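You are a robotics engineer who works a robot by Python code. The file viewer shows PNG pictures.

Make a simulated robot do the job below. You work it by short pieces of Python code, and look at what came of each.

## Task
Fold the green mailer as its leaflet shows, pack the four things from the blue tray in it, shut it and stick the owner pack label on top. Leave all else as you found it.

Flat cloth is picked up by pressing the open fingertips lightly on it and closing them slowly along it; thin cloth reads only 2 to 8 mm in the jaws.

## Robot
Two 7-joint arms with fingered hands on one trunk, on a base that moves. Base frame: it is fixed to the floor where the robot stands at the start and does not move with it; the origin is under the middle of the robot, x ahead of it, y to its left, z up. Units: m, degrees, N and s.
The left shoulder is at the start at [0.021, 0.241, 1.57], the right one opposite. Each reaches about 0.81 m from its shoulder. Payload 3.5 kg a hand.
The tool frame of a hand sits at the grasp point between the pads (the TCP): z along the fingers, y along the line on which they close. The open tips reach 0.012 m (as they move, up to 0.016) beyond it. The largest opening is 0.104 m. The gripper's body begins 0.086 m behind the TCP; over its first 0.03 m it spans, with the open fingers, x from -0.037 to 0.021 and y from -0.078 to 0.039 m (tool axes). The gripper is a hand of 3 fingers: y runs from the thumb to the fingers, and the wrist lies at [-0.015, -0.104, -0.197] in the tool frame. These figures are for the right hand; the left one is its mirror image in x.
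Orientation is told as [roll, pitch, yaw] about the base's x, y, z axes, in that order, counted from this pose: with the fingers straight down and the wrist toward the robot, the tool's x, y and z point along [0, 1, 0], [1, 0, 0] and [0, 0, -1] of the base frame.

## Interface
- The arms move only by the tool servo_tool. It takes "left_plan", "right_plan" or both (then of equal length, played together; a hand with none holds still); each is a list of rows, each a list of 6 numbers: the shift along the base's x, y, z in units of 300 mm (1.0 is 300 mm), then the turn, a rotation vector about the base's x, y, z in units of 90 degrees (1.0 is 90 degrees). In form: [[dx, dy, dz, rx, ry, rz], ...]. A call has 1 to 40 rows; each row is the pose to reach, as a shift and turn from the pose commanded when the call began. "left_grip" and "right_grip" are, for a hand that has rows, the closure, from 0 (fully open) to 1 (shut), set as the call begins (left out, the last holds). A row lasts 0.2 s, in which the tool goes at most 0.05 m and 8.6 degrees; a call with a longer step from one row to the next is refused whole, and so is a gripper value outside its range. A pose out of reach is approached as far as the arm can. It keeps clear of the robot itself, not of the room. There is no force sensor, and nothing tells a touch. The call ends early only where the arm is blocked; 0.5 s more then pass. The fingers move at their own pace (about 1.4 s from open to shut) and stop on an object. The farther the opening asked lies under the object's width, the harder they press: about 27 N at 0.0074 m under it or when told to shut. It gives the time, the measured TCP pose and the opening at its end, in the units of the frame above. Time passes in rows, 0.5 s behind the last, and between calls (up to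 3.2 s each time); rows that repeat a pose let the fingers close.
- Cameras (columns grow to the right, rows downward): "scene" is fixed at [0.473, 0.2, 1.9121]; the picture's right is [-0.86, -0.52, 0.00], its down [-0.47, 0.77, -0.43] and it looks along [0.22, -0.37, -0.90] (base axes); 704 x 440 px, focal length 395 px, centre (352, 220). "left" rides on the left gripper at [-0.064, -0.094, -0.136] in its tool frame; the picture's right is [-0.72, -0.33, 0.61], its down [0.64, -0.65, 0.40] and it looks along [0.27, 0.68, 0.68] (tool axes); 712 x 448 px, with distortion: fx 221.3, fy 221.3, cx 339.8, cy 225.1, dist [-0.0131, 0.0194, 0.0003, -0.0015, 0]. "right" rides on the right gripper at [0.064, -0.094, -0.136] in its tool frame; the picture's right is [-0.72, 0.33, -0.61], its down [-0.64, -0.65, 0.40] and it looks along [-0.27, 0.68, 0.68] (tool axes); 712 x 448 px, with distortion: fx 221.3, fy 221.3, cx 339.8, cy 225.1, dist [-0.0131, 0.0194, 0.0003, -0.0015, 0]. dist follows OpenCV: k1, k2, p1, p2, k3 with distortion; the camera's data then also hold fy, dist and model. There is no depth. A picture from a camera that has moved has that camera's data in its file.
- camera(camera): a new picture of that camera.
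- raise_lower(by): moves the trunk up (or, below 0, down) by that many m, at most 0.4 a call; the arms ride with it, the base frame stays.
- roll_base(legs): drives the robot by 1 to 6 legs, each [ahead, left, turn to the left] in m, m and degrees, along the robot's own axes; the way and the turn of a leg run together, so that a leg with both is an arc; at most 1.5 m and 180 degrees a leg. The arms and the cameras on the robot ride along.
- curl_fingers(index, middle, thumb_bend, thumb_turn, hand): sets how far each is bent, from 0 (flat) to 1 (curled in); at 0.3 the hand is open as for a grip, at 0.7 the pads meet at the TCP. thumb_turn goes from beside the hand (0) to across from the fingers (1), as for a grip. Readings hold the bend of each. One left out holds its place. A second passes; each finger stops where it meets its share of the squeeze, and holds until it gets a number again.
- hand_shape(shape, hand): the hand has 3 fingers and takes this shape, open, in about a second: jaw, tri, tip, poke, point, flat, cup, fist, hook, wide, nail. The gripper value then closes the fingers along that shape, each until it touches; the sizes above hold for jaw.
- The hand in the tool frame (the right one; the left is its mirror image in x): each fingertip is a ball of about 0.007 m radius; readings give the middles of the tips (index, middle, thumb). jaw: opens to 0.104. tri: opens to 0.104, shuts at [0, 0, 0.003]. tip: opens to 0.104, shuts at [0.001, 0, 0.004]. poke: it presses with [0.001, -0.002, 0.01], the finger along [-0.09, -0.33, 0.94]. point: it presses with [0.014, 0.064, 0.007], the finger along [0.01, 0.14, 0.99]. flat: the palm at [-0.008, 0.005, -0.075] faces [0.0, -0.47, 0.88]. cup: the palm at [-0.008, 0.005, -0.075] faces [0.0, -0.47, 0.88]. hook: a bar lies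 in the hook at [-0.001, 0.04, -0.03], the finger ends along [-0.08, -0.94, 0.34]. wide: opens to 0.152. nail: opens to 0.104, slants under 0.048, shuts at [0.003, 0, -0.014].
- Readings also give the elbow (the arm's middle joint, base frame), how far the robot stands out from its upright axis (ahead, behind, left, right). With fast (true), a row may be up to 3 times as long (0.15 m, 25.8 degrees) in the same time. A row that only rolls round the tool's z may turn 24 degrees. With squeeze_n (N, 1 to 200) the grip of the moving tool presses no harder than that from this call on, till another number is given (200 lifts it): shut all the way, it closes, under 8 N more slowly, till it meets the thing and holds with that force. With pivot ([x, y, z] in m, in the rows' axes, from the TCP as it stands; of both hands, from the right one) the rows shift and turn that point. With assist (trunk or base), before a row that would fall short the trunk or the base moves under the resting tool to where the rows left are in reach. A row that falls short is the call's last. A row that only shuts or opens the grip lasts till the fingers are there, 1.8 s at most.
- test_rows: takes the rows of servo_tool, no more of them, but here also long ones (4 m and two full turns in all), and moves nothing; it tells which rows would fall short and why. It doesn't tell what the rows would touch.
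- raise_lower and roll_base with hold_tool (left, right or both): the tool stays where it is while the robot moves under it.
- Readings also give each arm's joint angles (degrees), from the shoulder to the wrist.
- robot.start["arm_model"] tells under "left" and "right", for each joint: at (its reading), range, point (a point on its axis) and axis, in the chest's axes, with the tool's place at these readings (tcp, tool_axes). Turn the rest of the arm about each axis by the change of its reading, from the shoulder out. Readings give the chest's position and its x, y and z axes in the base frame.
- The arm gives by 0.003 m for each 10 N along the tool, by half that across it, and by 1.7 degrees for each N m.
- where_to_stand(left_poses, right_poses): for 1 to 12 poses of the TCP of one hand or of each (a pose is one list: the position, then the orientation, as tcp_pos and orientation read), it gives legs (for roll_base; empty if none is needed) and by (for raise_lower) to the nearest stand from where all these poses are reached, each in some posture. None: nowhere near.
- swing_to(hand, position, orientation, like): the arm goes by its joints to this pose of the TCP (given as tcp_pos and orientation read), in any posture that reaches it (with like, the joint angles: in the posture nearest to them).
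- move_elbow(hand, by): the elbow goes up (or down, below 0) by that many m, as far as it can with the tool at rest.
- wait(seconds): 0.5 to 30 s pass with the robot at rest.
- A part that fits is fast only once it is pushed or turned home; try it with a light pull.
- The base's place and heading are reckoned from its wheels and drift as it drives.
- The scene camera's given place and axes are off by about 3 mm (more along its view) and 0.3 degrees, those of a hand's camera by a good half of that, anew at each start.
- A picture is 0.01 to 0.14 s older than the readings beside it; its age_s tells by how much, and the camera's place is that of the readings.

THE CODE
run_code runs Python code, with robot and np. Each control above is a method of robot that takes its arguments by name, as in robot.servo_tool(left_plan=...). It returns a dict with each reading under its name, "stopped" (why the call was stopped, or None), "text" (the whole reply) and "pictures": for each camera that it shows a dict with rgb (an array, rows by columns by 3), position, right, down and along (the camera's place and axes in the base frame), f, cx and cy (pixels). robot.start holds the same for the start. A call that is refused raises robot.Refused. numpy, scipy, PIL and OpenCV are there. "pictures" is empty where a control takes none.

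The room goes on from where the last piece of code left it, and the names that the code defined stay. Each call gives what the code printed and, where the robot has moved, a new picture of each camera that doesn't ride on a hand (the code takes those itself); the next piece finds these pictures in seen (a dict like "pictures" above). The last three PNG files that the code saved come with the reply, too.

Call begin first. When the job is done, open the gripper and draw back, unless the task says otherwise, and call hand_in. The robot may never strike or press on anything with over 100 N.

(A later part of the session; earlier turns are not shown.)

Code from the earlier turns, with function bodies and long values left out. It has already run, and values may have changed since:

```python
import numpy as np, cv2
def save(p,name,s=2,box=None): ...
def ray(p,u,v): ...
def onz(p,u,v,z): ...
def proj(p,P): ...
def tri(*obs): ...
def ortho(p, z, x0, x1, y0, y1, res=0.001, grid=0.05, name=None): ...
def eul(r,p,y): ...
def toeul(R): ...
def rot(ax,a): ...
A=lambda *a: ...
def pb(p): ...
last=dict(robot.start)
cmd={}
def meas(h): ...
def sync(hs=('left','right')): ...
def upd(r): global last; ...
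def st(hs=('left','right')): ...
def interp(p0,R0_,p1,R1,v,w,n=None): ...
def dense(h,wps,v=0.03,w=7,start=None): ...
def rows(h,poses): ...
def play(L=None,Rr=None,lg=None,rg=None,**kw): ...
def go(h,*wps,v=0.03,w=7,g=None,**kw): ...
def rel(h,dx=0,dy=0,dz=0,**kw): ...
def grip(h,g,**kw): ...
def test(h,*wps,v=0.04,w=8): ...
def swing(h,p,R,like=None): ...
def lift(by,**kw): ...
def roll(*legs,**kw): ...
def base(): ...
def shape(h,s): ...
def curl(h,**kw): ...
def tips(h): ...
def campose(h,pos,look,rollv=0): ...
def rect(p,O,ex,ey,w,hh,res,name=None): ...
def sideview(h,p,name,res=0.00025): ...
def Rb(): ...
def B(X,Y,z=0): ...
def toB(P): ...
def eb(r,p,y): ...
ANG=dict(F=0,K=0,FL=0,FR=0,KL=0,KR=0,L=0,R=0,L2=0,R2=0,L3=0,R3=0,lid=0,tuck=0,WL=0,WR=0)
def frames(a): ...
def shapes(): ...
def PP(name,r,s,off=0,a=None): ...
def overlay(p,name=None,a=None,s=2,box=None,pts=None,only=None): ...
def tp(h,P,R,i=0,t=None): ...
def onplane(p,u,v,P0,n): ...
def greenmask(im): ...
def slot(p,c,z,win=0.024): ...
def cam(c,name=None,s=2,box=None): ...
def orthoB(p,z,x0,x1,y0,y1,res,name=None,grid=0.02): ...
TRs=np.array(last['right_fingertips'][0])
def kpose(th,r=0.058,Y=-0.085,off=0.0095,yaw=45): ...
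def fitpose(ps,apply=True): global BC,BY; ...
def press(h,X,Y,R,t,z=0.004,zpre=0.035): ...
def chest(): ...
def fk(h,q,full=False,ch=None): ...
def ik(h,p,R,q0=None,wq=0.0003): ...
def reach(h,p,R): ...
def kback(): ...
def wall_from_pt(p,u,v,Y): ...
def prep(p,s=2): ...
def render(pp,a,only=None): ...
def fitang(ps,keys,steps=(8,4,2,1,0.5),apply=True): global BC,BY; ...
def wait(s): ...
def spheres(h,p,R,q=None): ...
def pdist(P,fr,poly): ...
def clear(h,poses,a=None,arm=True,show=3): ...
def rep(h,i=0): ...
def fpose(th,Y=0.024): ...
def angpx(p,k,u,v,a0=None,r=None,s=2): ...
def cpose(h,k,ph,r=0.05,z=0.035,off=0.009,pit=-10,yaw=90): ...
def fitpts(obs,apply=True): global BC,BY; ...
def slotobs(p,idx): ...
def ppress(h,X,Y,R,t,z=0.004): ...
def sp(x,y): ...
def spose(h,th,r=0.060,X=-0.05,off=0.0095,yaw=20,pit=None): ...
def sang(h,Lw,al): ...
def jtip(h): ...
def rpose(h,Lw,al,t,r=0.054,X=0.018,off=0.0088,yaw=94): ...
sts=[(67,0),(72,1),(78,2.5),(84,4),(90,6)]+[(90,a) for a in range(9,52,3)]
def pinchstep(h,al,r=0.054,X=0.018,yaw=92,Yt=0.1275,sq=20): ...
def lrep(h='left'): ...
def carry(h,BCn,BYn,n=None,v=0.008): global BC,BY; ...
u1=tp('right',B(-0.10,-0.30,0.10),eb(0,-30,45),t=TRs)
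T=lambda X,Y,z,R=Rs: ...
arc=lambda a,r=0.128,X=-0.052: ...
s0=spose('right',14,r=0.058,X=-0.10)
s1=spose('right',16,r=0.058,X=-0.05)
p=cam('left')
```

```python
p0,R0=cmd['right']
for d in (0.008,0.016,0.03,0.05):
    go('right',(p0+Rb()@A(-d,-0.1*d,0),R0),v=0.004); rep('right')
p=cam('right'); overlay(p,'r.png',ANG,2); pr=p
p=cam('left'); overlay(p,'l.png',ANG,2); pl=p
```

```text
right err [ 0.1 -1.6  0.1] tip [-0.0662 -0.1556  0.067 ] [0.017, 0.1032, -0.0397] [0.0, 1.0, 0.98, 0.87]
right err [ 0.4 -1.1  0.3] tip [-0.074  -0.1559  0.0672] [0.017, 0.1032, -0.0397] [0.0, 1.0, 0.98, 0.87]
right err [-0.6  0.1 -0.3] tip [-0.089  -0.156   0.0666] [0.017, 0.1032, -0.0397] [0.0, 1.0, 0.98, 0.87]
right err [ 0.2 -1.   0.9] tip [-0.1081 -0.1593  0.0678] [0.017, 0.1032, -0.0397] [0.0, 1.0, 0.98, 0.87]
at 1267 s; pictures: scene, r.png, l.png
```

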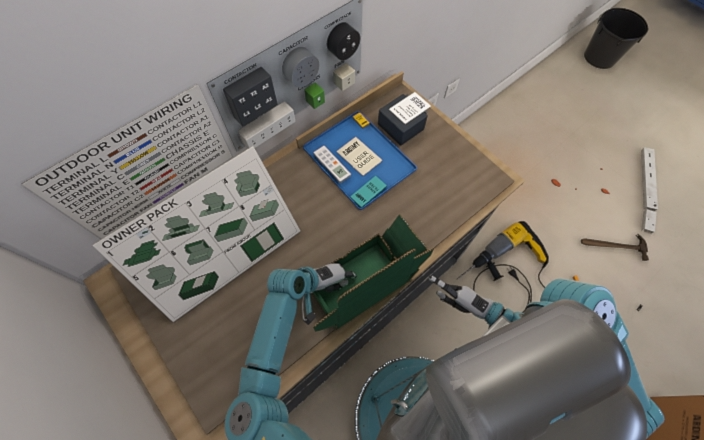

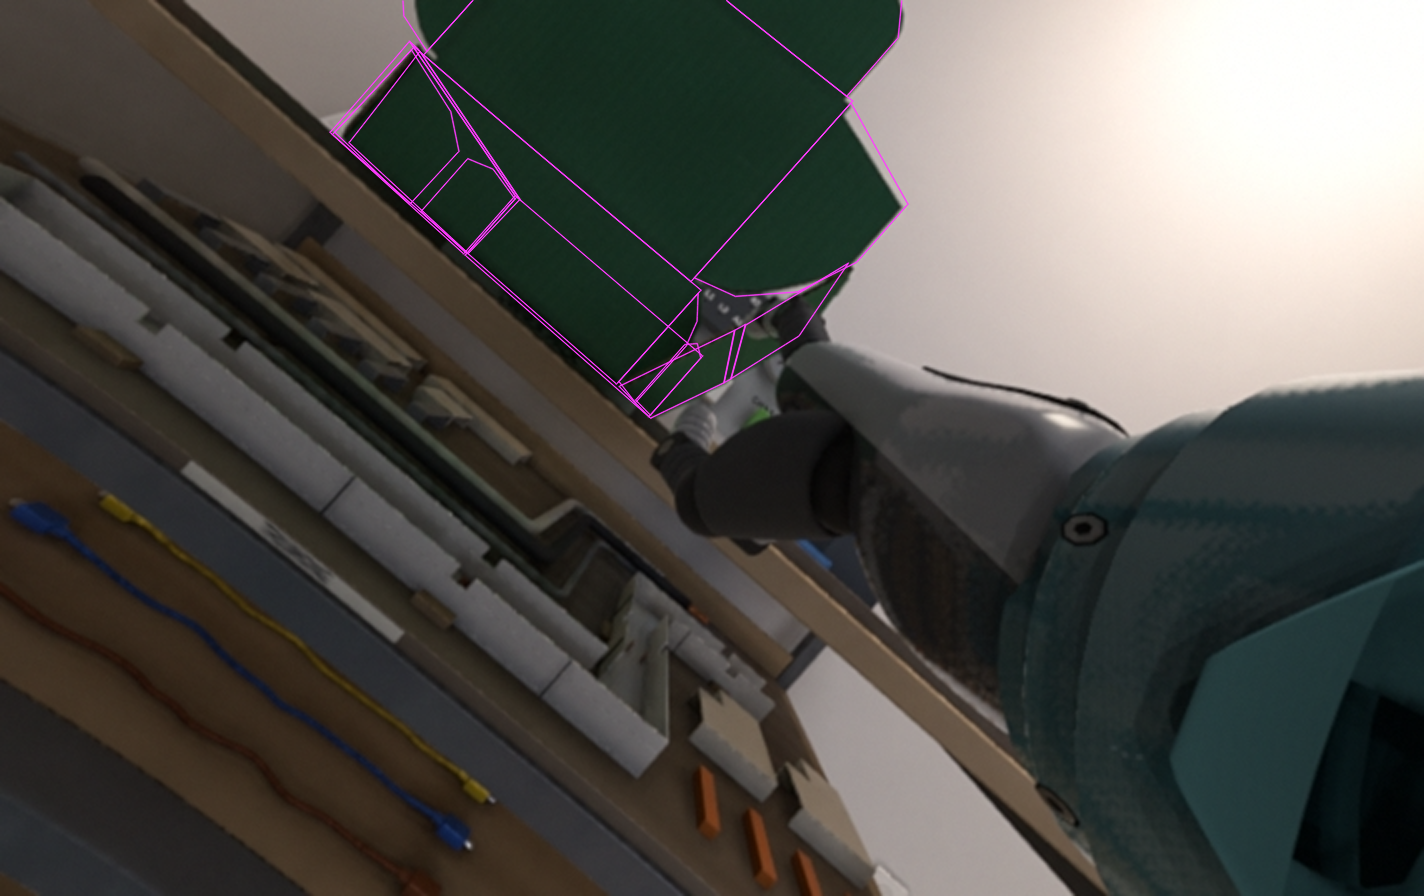

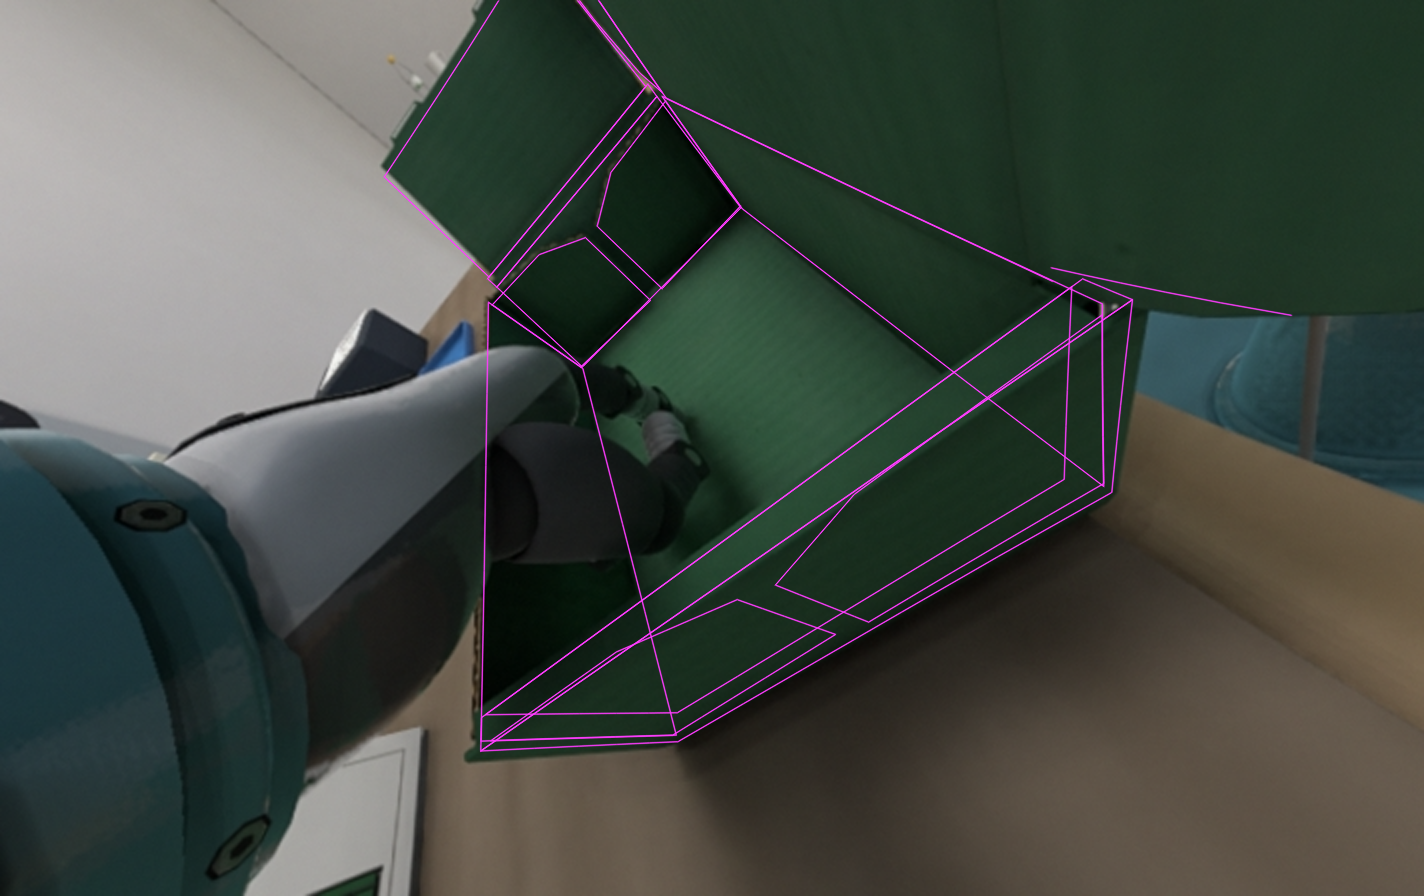

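```python
print(sts)
go('right',T(-0.125,-0.25,0.07)); go('right',u1); st('right')
shape('right','jaw'); grip('right',0.3); wait(1); tj=jtip('right'); print(tj)
go('right',(A(0.54,-0.25,0.97),eb(0,-15,70))); st('right')
r=robot.move_elbow(hand='right',by=0.08); upd(r); sync(['right']); st('right')
a0=rpose('right',60,0,tj); 
pre=(a0[0]+Rb()@A(0,-0.04,0.0),a0[1])
print(pre[0], reach('right',*pre))
clear('right',dense('right',[pre,a0],0.03,7),show=4)
ps=[rpose('right',Lw,al,tj) for Lw,al in sts]; clear('right',ps,a=[sang('right',Lw,al) for Lw,al in sts],show=5)
```

```text
[(67, 0), (72, 1), (78, 2.5), (84, 4), (90, 6), (90, 9), (90, 12), (90, 15), (90, 18), (90, 21), (90, 24), (90, 27), (90, 30), (90, 33), (90, 36), (90, 39), (90, 42), (90, 45), (90, 48), (90, 51)]
right pos [ 0.4205 -0.2229  0.871 ] rpy [  0.2 -29.9  38. ] err mm [-1.8  0.   0.3] deg 0.5 w 0.0584 J [-59.0, 36.1, 41.7, 114.6, 132.6, -49.6, -96.6] elb [ 0.04 -0.26  1.1 ]
[-0.00265  0.04375  0.0042 ]
right pos [ 0.5394 -0.2498  0.9709] rpy [  0.2 -15.   62.7] err mm [-0.6  0.2  0.9] deg 0.2 w 0.0745 J [-40.1, 72.8, 43.5, 102.1, 127.1, -67.7, -74.2] elb [ 0.21 -0.36  1.15]
right pos [ 0.5397 -0.2502  0.9706] rpy [ -0.1 -15.1  62.6] err mm [0. 0. 0.] deg 0.0 w 0.0745 J [-64.6, 77.8, 60.3, 102.1, 136.0, -61.3, -80.5] elb [ 0.21 -0.37  1.19]
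[ 0.59151783 -0.16225243  0.93418934] 0.453
right reach 0.453 [(('knuck', 'R3'), 0.07, 5), (('knuck', 'WR'), 0.092, 5), (('palm2', 'R3'), 0.095, 5), (('palm2', 'WR'), 0.114, 5)] [ -66.  111.   43.   94.  162.  -54. -106.]
right reach 0.429 [(('cam', 'WR'), 0.032, 19), (('knuck', 'R3'), 0.061, 0), (('knuck', 'lid'), 0.064, 15), (('brk', 'WR'), 0.064, 19), (('knuck', 'WR'), 0.064, 12)] [-60. 141.  35. 106. 152. -25. -77.]
at 1276 s; pictures: scene
```

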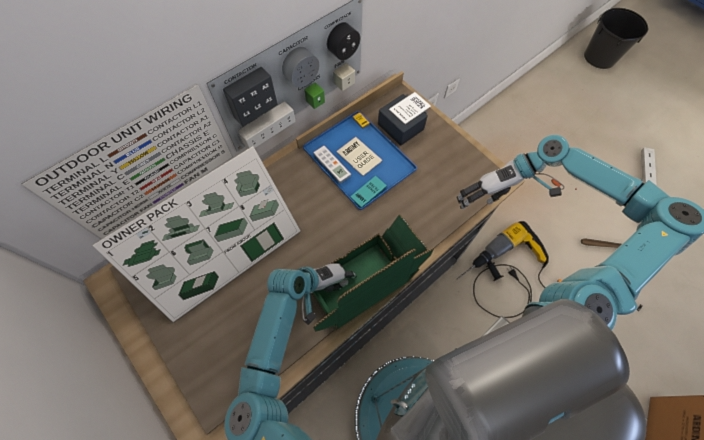

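```python
for q0 in ([55,40,-55,90,95,-70,-60],[10,50,10,100,100,-80,-60]):
    q=np.array(q0,float)
    for P in [pre]+ps[::4]+[(B(0.015,-0.114,0.03),eb(0,0,92))]:
        q,e=ik('right',*P,q); print(q.round(0),round(e,4))
    print()
```

```text
[ 38.  71. -39.  89. 129. -75. -87.] 0.0002
[ 41.  67. -40.  97. 124. -70. -77.] 0.0001
[ 47.  61. -44. 103. 116. -66. -64.] 0.0001
[ 50.  58. -47. 105. 109. -66. -56.] 0.0001
[ 55.  54. -51. 107.  99. -68. -47.] 0.0001
[ 58.  50. -55. 107.  91. -71. -41.] 0.0
[ 50.  50. -58. 103.  87. -63. -46.] 0.0

[ 23.  49.   0.  89. 104. -97. -76.] 0.0001
[ 25.  45.  -4.  97. 101. -93. -68.] 0.0
[ 30.  40. -10. 103.  95. -90. -57.] 0.0
[ 33.  38. -14. 105.  90. -90. -52.] 0.0
[ 37.  36. -21. 107.  83. -92. -47.] 0.0
[ 39.  34. -26. 107.  76. -93. -44.] 0.0
[ 31.  34. -27. 103.  72. -85. -50.] 0.0
at 1276 s; pictures: none, as the robot has not moved
```

```python
r=robot.move_elbow(hand='right',by=-0.16); upd(r); sync(['right']); st('right')
go('right',(pre[0]+A(0,-0.03,0.01),pre[1])); st('right')
tj=jtip('right'); print(tj)
```

```text
right pos [ 0.5397 -0.2501  0.9705] rpy [ -0.1 -15.1  62.6] err mm [0. 0. 0.] deg 0.0 w 0.0745 J [-2.2, 49.4, 35.3, 102.1, 101.6, -95.8, -61.7] elb [ 0.24 -0.31  1.03]
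right pos [ 0.5917 -0.1944  0.9446] rpy [  0.  -17.8  87.2] err mm [ 0.1 -2.2  0.4] deg 0.6 w 0.0745 J [25.4, 50.6, 1.4, 83.8, 105.2, -101.6, -79.0] elb [ 0.33 -0.3   1.04]
[-0.00265  0.04375  0.0042 ]
at 1280 s; pictures: scene
```

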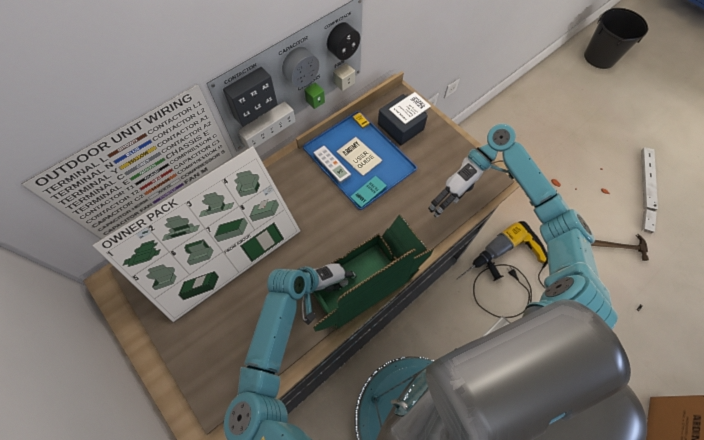

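```python
r=robot.move_elbow(hand='right',by=0.04); upd(r); sync(['right']); st('right')
go('right',pre,a0,v=0.02); st('right'); lrep('right')
p=cam('right'); overlay(p,'r.png',ANG,2); pr=p
p=cam('left'); overlay(p,'l.png',ANG,2); pl=p
```

```text
right pos [ 0.5914 -0.1942  0.9444] rpy [  0.1 -17.6  87. ] err mm [0. 0. 0.] deg 0.0 w 0.0745 J [27.4, 61.9, -13.9, 84.0, 117.3, -90.1, -83.1] elb [ 0.32 -0.33  1.08]
right pos [ 0.5984 -0.1224  0.9339] rpy [  0.1 -18.3  86.8] err mm [ 1.8  0.1 -0.3] deg 0.3 w 0.0745 J [27.6, 58.0, -18.1, 94.0, 113.8, -81.4, -74.8] elb [ 0.33 -0.32  1.07]
[[0.0112, -0.1913, 0.1125], [0.0281, -0.1913, 0.1127], [0.0232, -0.2757, 0.086]] [ 1.7  0.4 -0.3] 0.0745
at 1282 s; pictures: scene, r.png, l.png
```

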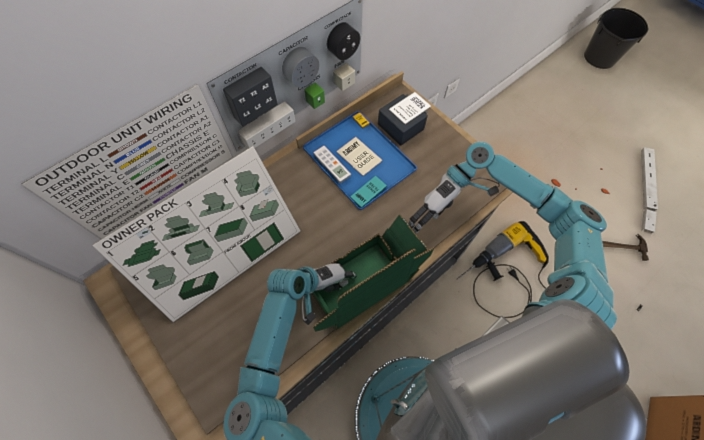

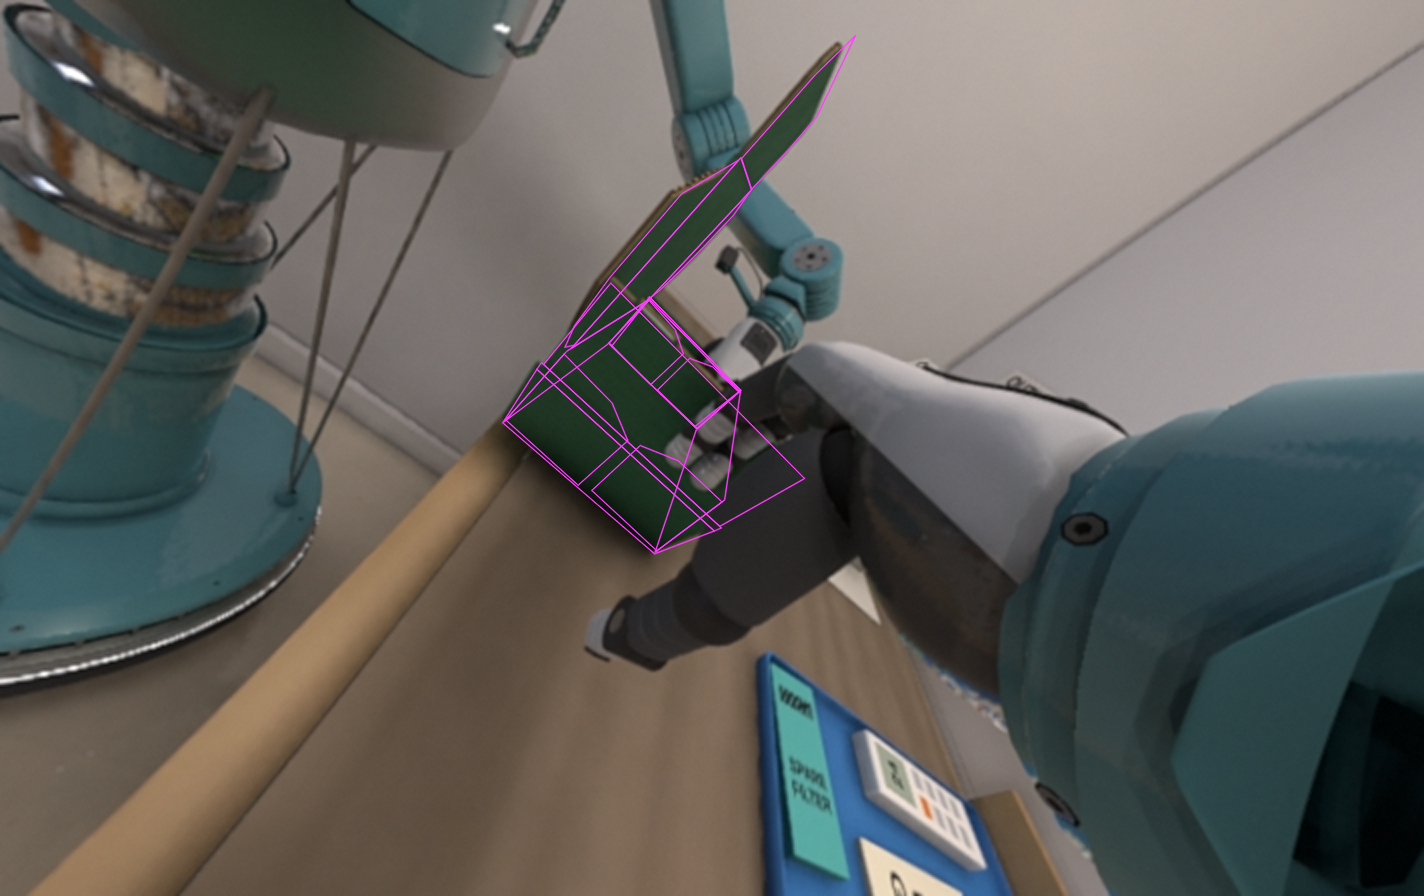

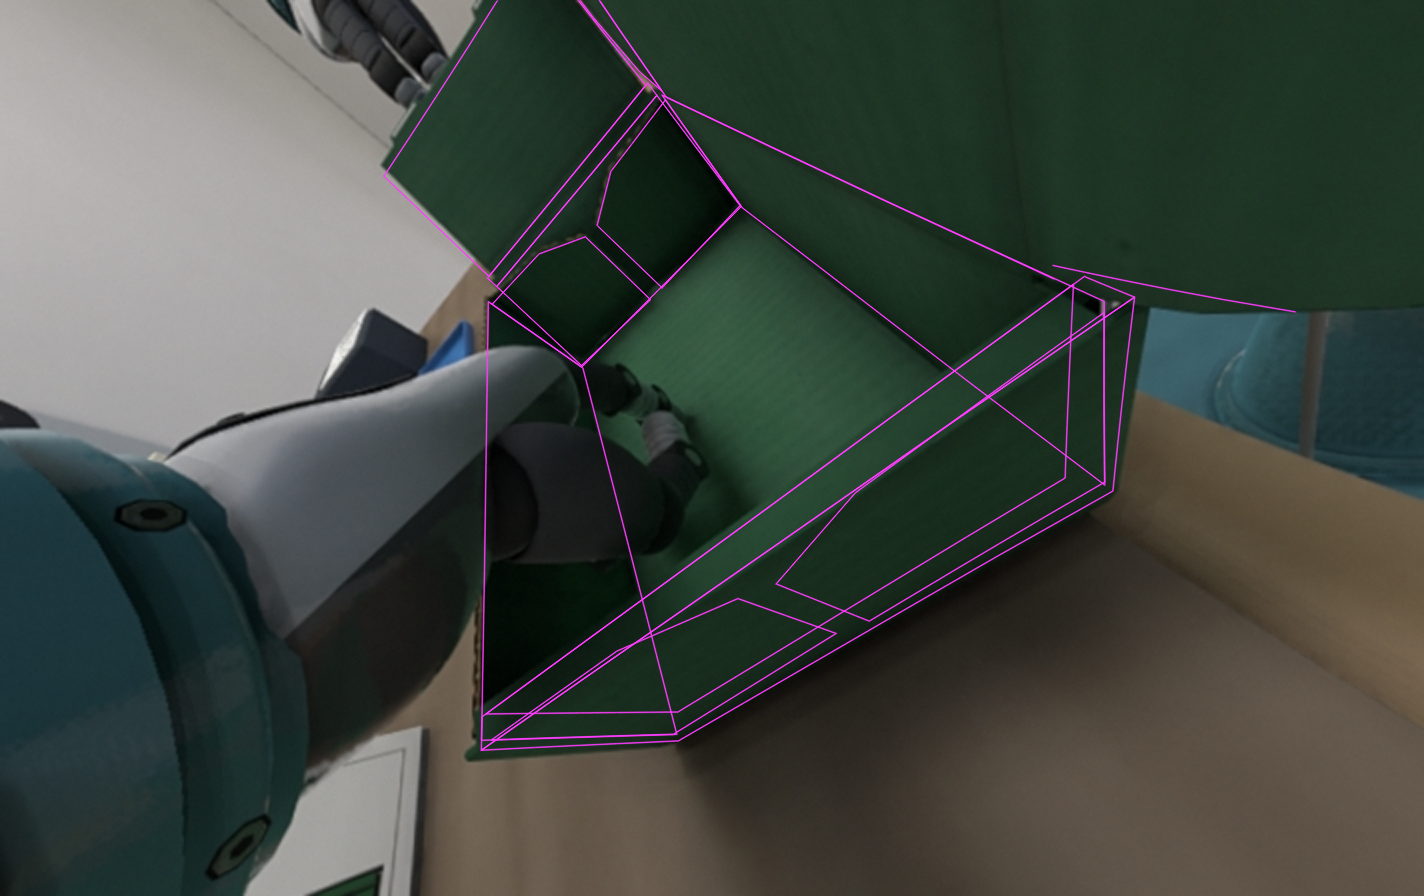

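```python
def seg(h,ss,t):
    go(h,*[rpose(h,Lw,al,t) for Lw,al in ss],v=0.008); print(ss[-1],'want',toB(PP('R3',0.054,0.018,-0.0088,sang(h,*ss[-1]))).round(4),end=' '); lrep(h); rep('left')
seg('right',sts[:5],tj); seg('right',sts[5:10],tj); seg('right',sts[10:15],tj)
ANG.update(R=90,R2=36,R3=36)
p=cam('right'); overlay(p,'r.png',ANG,2); pr=p
p=cam('left'); overlay(p,'l.png',ANG,2); pl=p
```

```text
(90, 6) want [ 0.018  -0.1138  0.1356] [[0.0113, -0.1142, 0.1365], [0.0277, -0.1137, 0.1367], [0.0229, -0.1993, 0.112]] [ 1.6 -0.4  0.9] 0.0749
left err [ 0.8 -3.   4.4] tip [ 0.0228 -0.0035  0.0093] [-0.014, 0.0635, -0.0013] [0.29, 1.0, 0.98, 0.87]
(90, 21) want [ 0.018  -0.0851  0.1266] [[0.0101, -0.0872, 0.1266], [0.0274, -0.0846, 0.1275], [0.0212, -0.1723, 0.1108]] [-0.1 -0.2  0.7] 0.0742
left err [ 0.9 -3.2  5.1] tip [ 0.023  -0.0015  0.0087] [-0.0138, 0.0613, 0.0001] [0.29, 1.0, 0.98, 0.87]
(90, 36) want [ 0.018  -0.0644  0.1047] [[0.0097, -0.0658, 0.1051], [0.027, -0.0634, 0.1063], [0.0211, -0.1524, 0.1027]] [-0.2  0.5  0.9] 0.0754
left err [ 1.  -2.9  5. ] tip [ 0.0235 -0.0031  0.0086] [-0.0135, 0.0631, 0.0001] [0.29, 1.0, 0.98, 0.87]
at 1289 s; pictures: scene, r.png, l.png
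```

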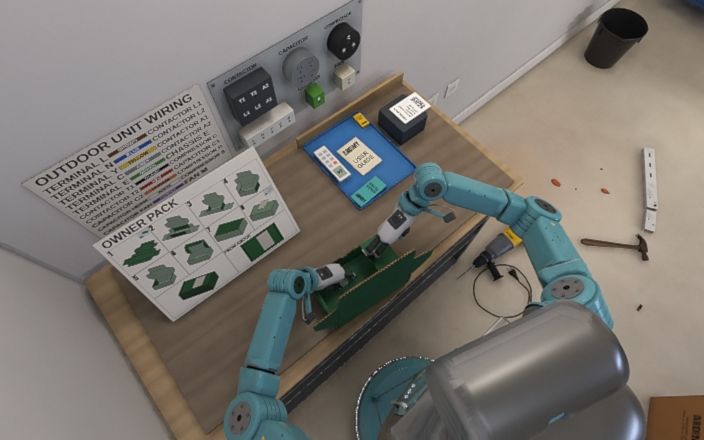

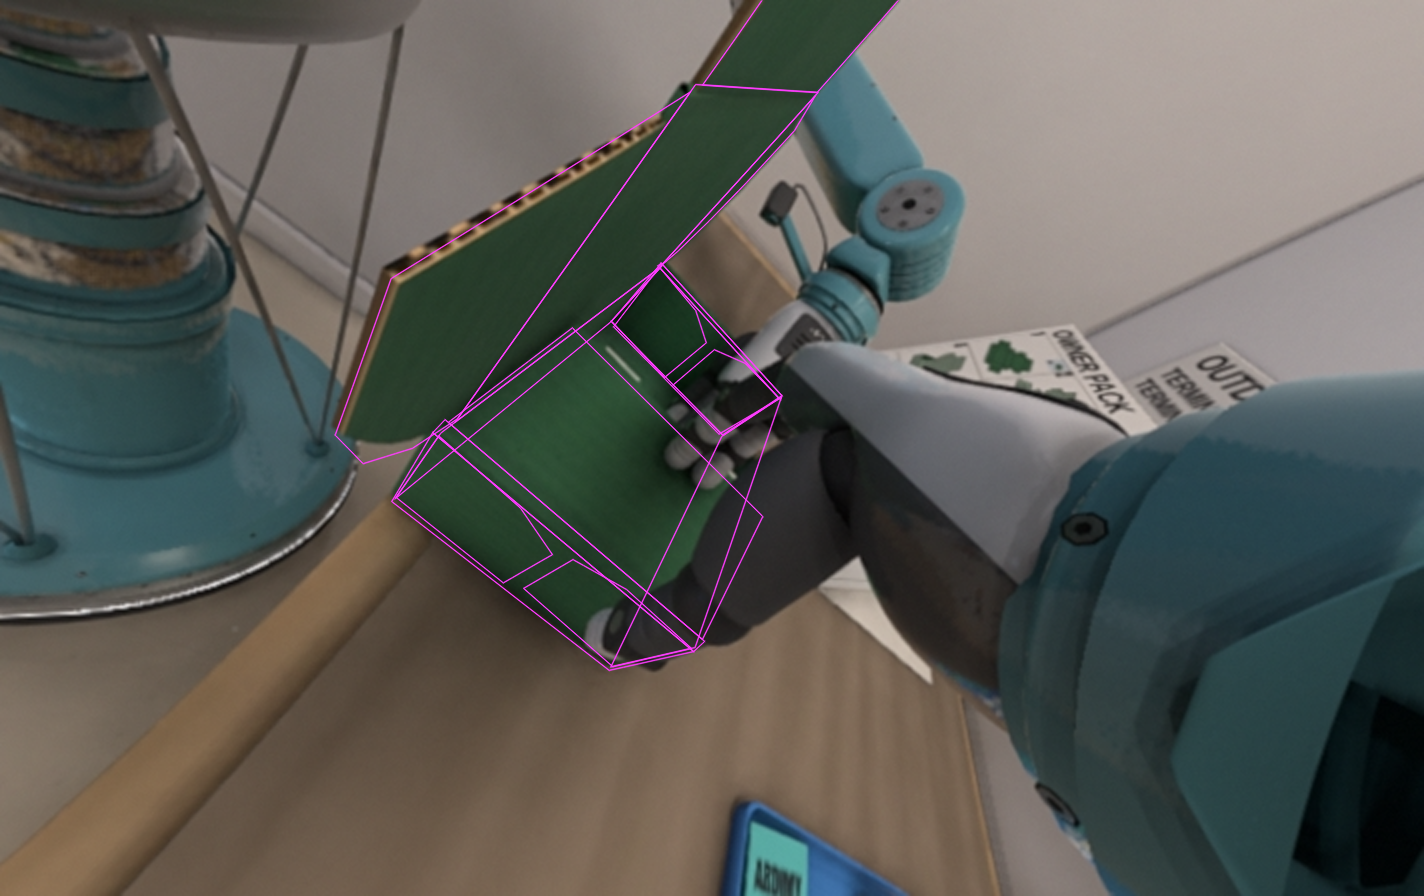

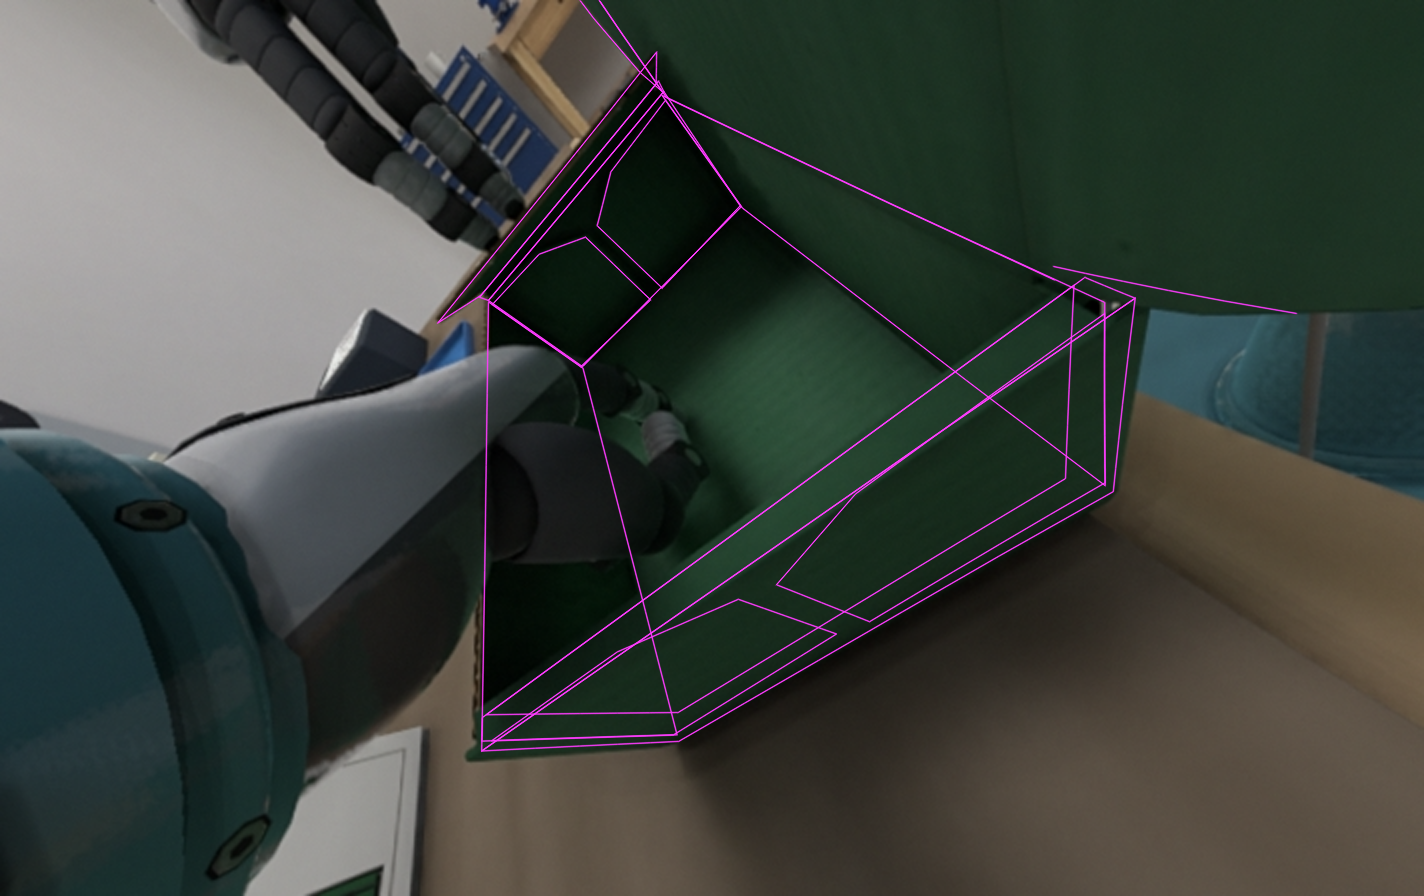

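```python
seg('right',sts[15:18],tj); seg('right',sts[18:],tj)
ANG.update(R2=51,R3=51)
p=cam('left'); overlay(p,'l.png',ANG,2); pl=p
p=cam('right'); overlay(p,'r.png',ANG,2); pr=p
```

```text
(90, 45) want [ 0.018  -0.0583  0.0877] [[0.0103, -0.0591, 0.0886], [0.0273, -0.057, 0.0893], [0.022, -0.1457, 0.0896]] [0.6 1.  1.2] 0.0754
left err [ 1.  -2.9  4.9] tip [ 0.0236 -0.003   0.0085] [-0.0135, 0.0631, 0.0001] [0.29, 1.0, 0.98, 0.87]
(90, 51) want [ 0.018  -0.0571  0.0758] [[0.0104, -0.0549, 0.0764], [0.027, -0.0538, 0.0782], [0.0227, -0.1438, 0.0768]] [1.3 1.8 0.3] 0.0734
left err [ 0.8 -2.9  4.9] tip [ 0.0234 -0.003   0.0085] [-0.0135, 0.0631, 0.0001] [0.29, 1.0, 0.98, 0.87]
at 1291 s; pictures: scene, l.png, r.png
```

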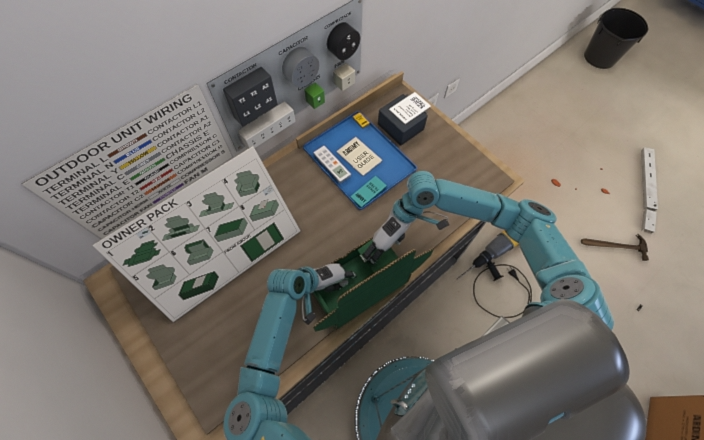

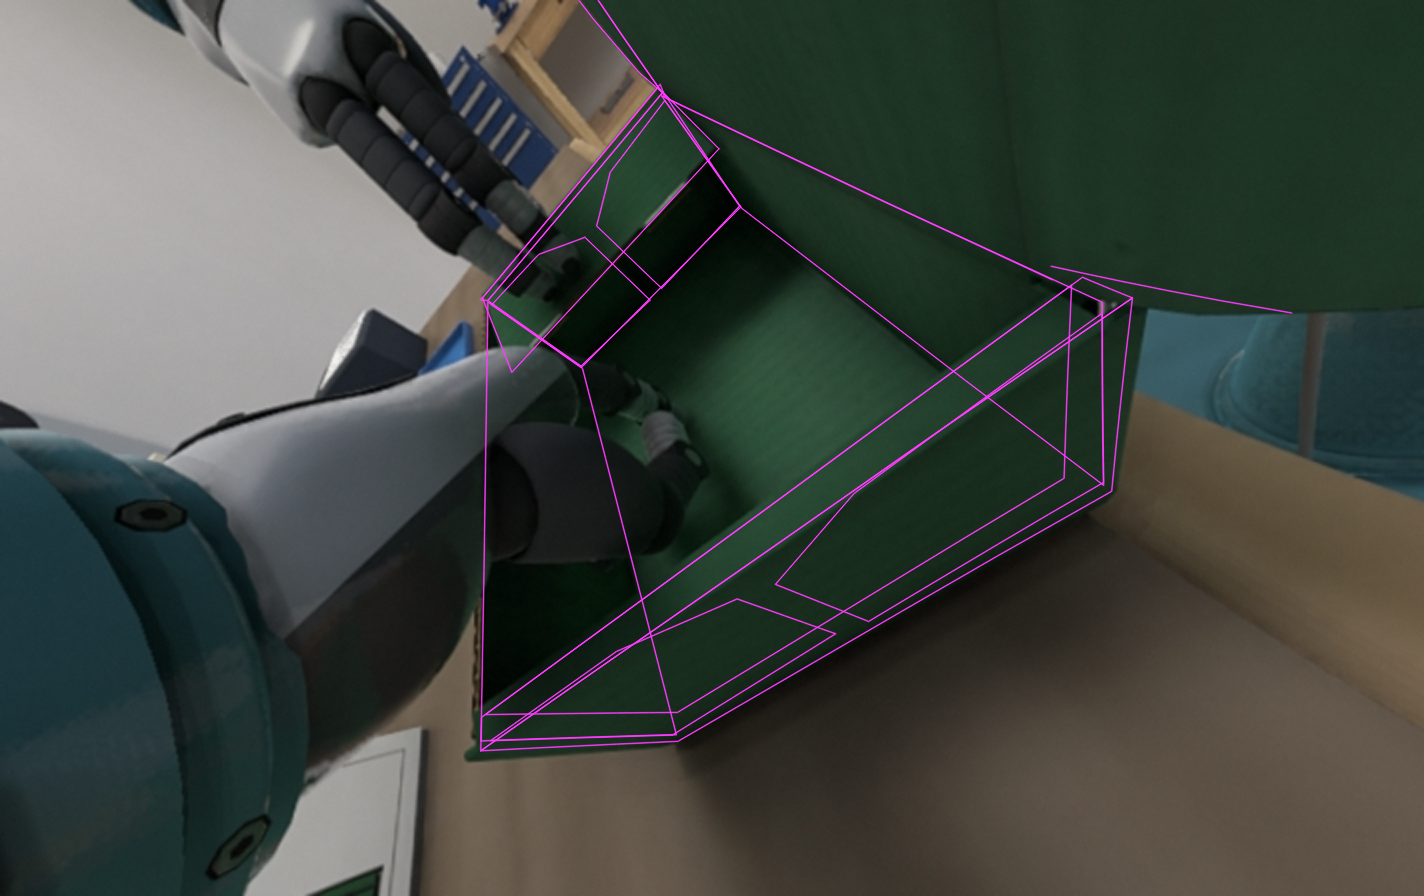

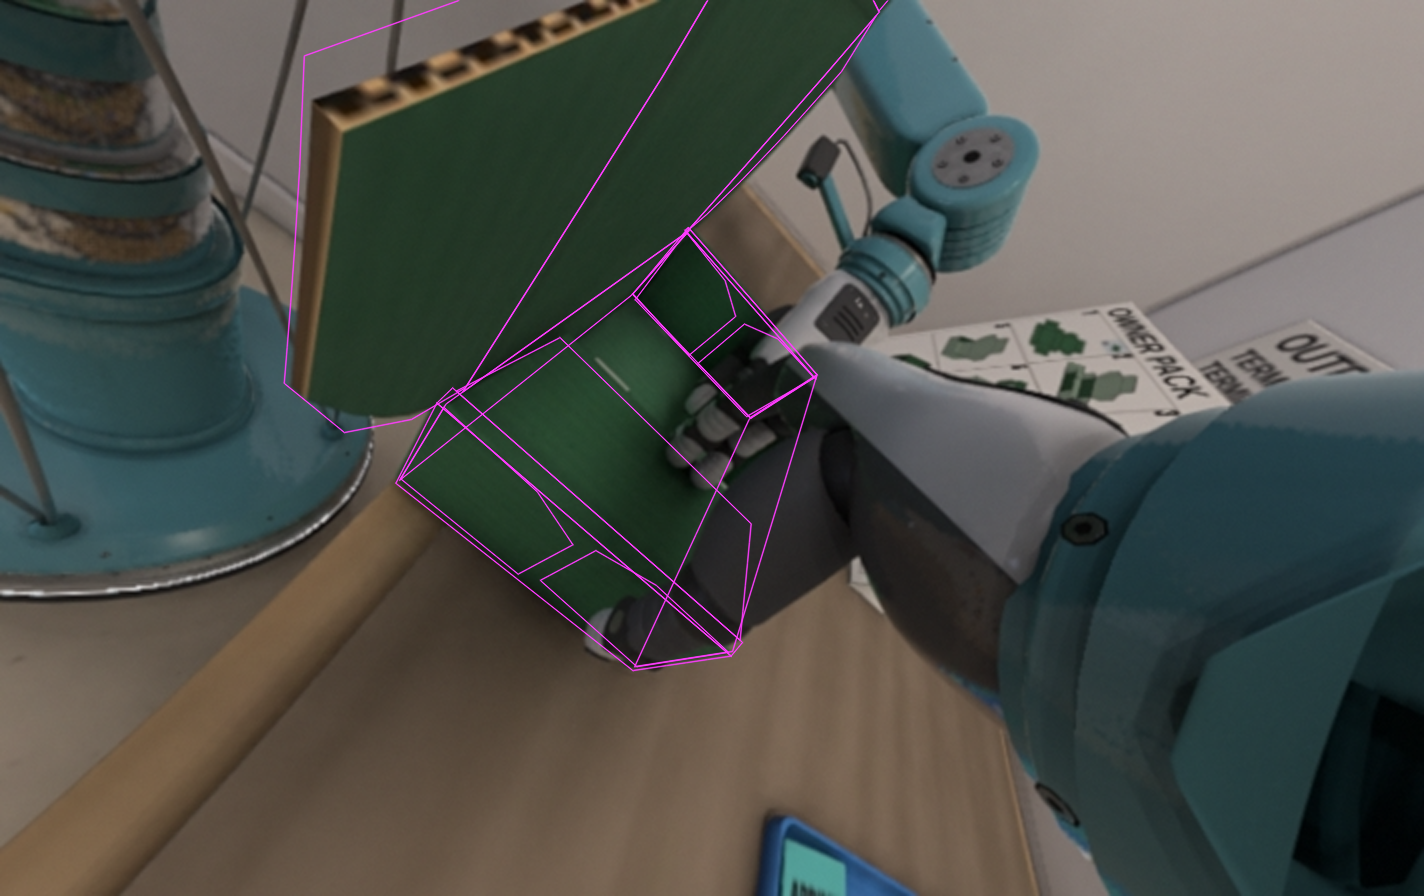

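```python
for al in (55,59,63,66,69,72): pinchstep('right',al)
ANG.update(R2=72,R3=72); rep('left')
p=cam('left'); overlay(p,'l.png',ANG,2); pl=p
p=cam('right'); overlay(p,'r.png',ANG,2); pr=p
```

```text
55 g 0.46 want [ 0.018  -0.0578  0.0675] tips [[0.0084, -0.0643, 0.0673], [0.0246, -0.0603, 0.0683], [0.0171, -0.1285, 0.0684]] err [ 0.6 -1.2 -0.2] 0.0521
59 g 0.48 want [ 0.018  -0.0595  0.0598] tips [[0.0104, -0.0631, 0.0584], [0.0275, -0.0612, 0.0602], [0.0194, -0.1267, 0.0598]] err [ 2.8  0.2 -0.6] 0.0496
63 g 0.5 want [ 0.018  -0.0623  0.0523] tips [[0.01, -0.0607, 0.053], [0.0266, -0.0598, 0.0532], [0.0182, -0.1269, 0.0546]] err [2.3 1.6 1.1] 0.0518
66 g 0.53 want [ 0.018 -0.065  0.047] tips [[0.0085, -0.068, 0.0485], [0.0263, -0.0658, 0.0487], [0.0165, -0.1276, 0.0487]] err [ 0.4 -0.6  1.7] 0.0465
69 g 0.56 want [ 0.018  -0.0682  0.0421] tips [[0.0082, -0.0698, 0.0433], [0.025, -0.0665, 0.0447], [0.0166, -0.1291, 0.0439]] err [0.4 0.7 1.4] 0.0463
72 g 0.6 want [ 0.018  -0.0719  0.0375] tips [[0.0095, -0.0747, 0.0383], [0.0261, -0.0715, 0.0385], [0.0175, -0.128, 0.0386]] err [ 1.3 -0.9  0.5] 0.0417
left err [ 0.7 -2.9  5. ] tip [ 0.0236 -0.0022  0.0082] [-0.0131, 0.0623, 0.0006] [0.29, 1.0, 0.98, 0.87]
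at 1296 s; pictures: scene, l.png, r.png
```

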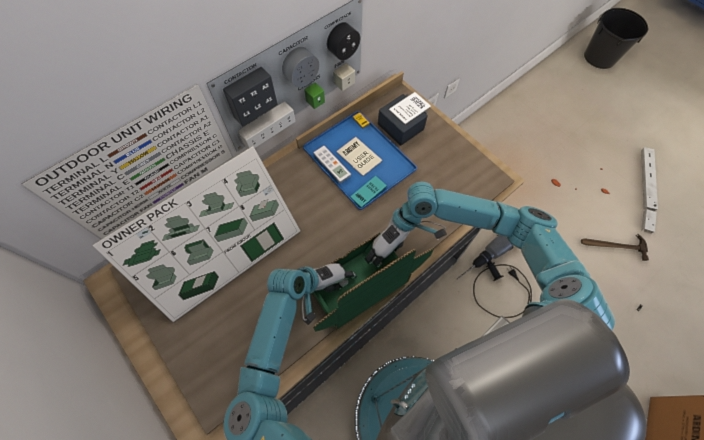

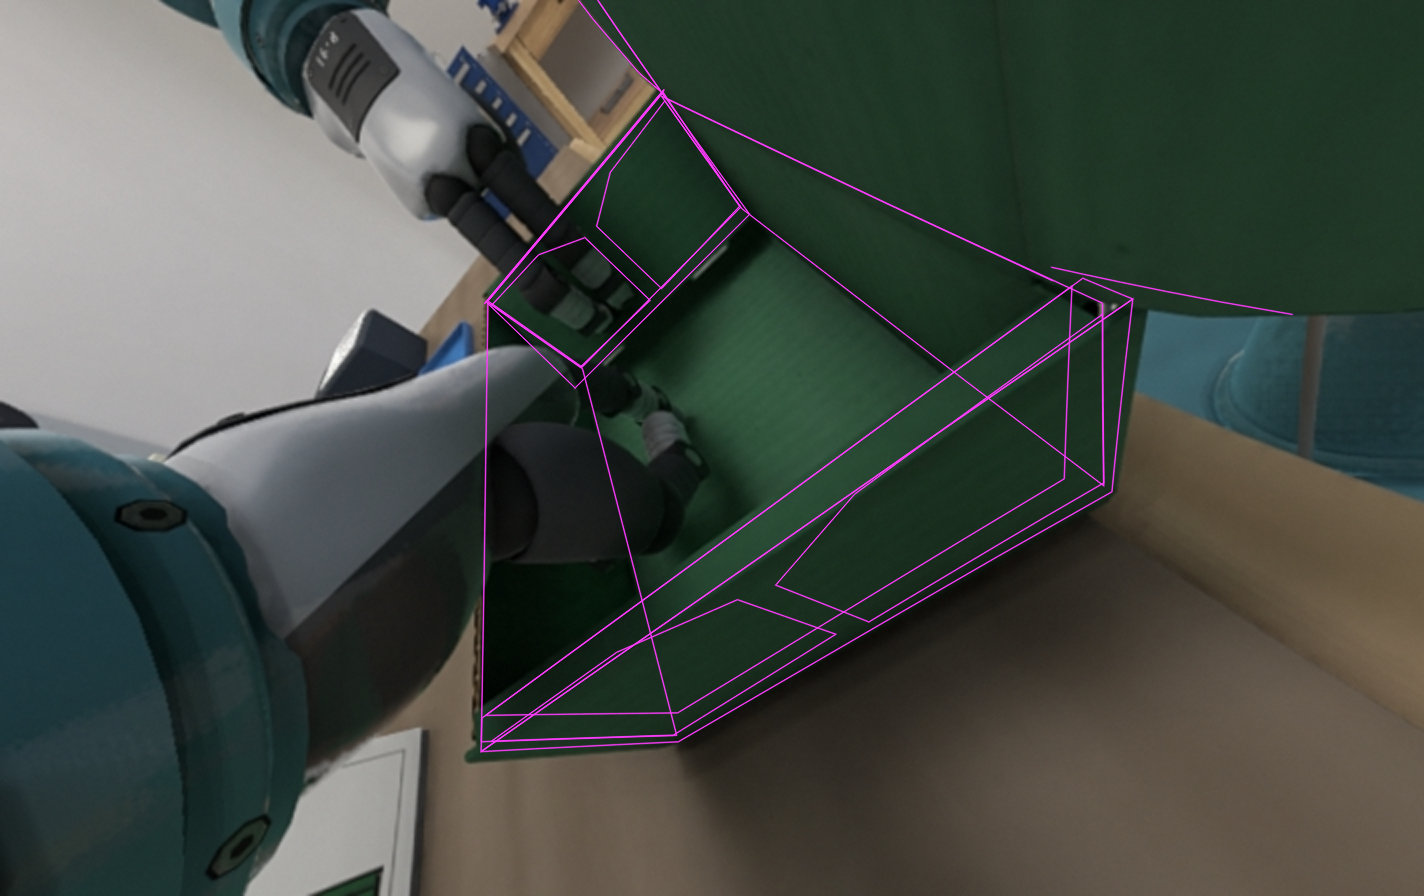

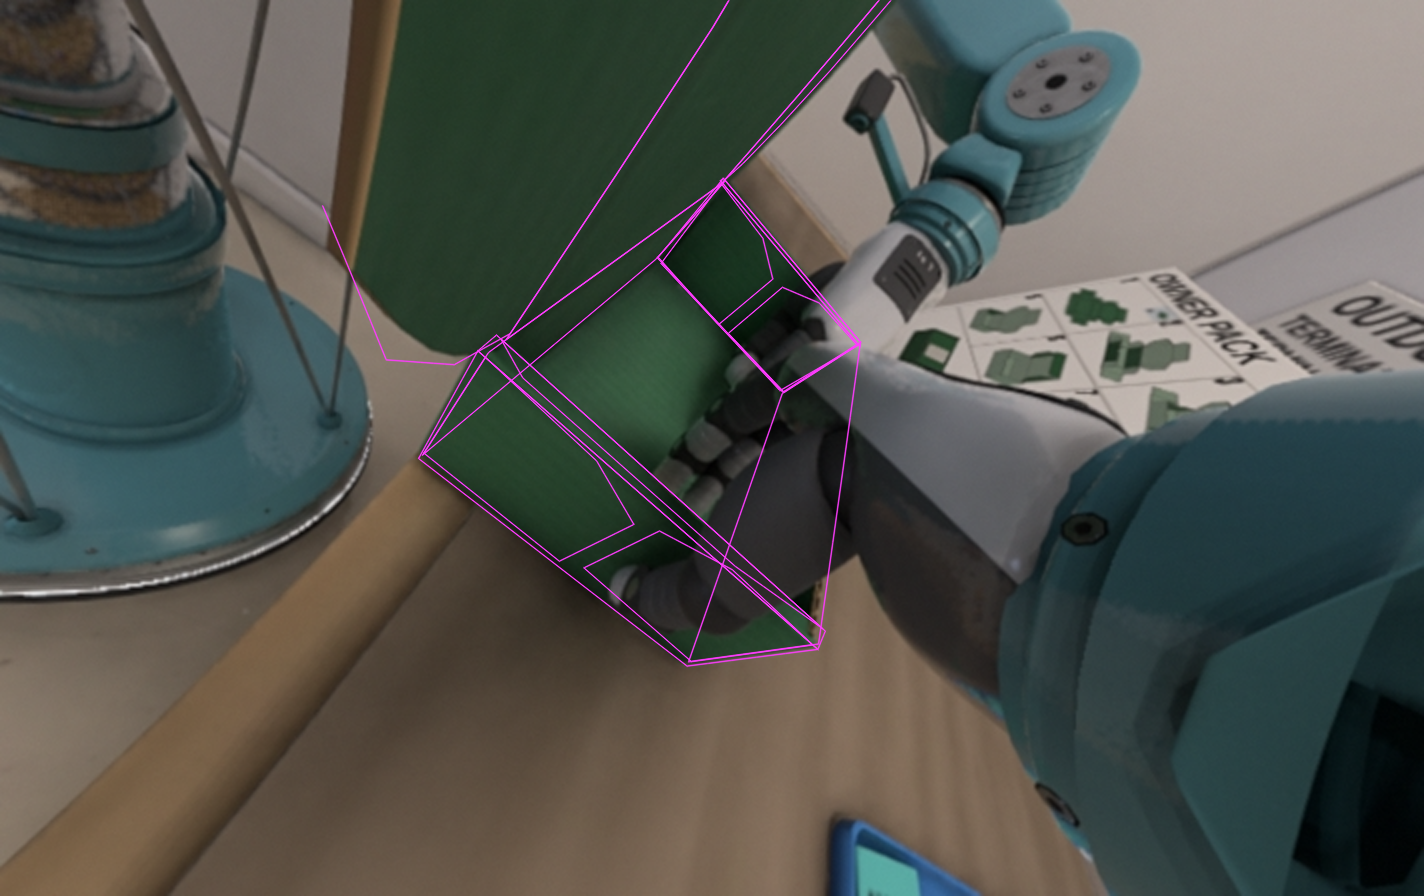

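```python
for al in (75,78,81): pinchstep('right',al)
pm=meas('right')[0]; print(toB(pm))
go('right',(B(0.015,-0.1095,toB(pm)[2]+0.001),cmd['right'][1]),v=0.003,g=0.85,squeeze_n=20); lrep('right')
go('right',(cmd['right'][0]+A(0,0,0.001),cmd['right'][1]),v=0.002,g=1.0,squeeze_n=28); lrep('right')
wait(2); lrep('right'); rep('left')
p=cam('left','l.png',6,(270,70,410,200)); pl=p
```

```text
75 g 0.64 want [ 0.018  -0.0761  0.0333] tips [[0.0071, -0.0761, 0.0345], [0.0242, -0.0764, 0.0346], [0.0149, -0.1286, 0.0346]] err [-1.   0.6  0.6] 0.0377
78 g 0.68 want [ 0.018  -0.0806  0.0296] tips [[0.0074, -0.0828, 0.0297], [0.0238, -0.0808, 0.0308], [0.0152, -0.128, 0.0298]] err [-1.  -1.1 -0.3] 0.0346
81 g 0.73 want [ 0.018  -0.0855  0.0264] tips [[0.0088, -0.0891, 0.0285], [0.0259, -0.0879, 0.0284], [0.0166, -0.1256, 0.0291]] err [ 0.9 -0.4  1.1] 0.0287
[ 0.01586616 -0.10695259  0.031     ]
[[0.0077, -0.092, 0.0286], [0.0257, -0.0914, 0.0304], [0.0151, -0.1253, 0.0293]] [-0.1  0.6 -0.5] 0.0242
[[0.0102, -0.0938, 0.0296], [0.027, -0.0932, 0.0288], [0.0163, -0.1253, 0.0315]] [ 1.  -0.1 -0.3] 0.0202
[[0.0074, -0.1033, 0.0297], [0.0262, -0.1034, 0.0299], [0.0151, -0.1219, 0.0309]] [ 0.5 -2.7 -1.4] 0.0125
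left err [ 0.  -0.5  4.6] tip [0.0221 0.0013 0.0088] [-0.0139, 0.0612, -0.0004] [0.29, 1.0, 0.98, 0.87]
at 1302 s; pictures: scene, l.png
```

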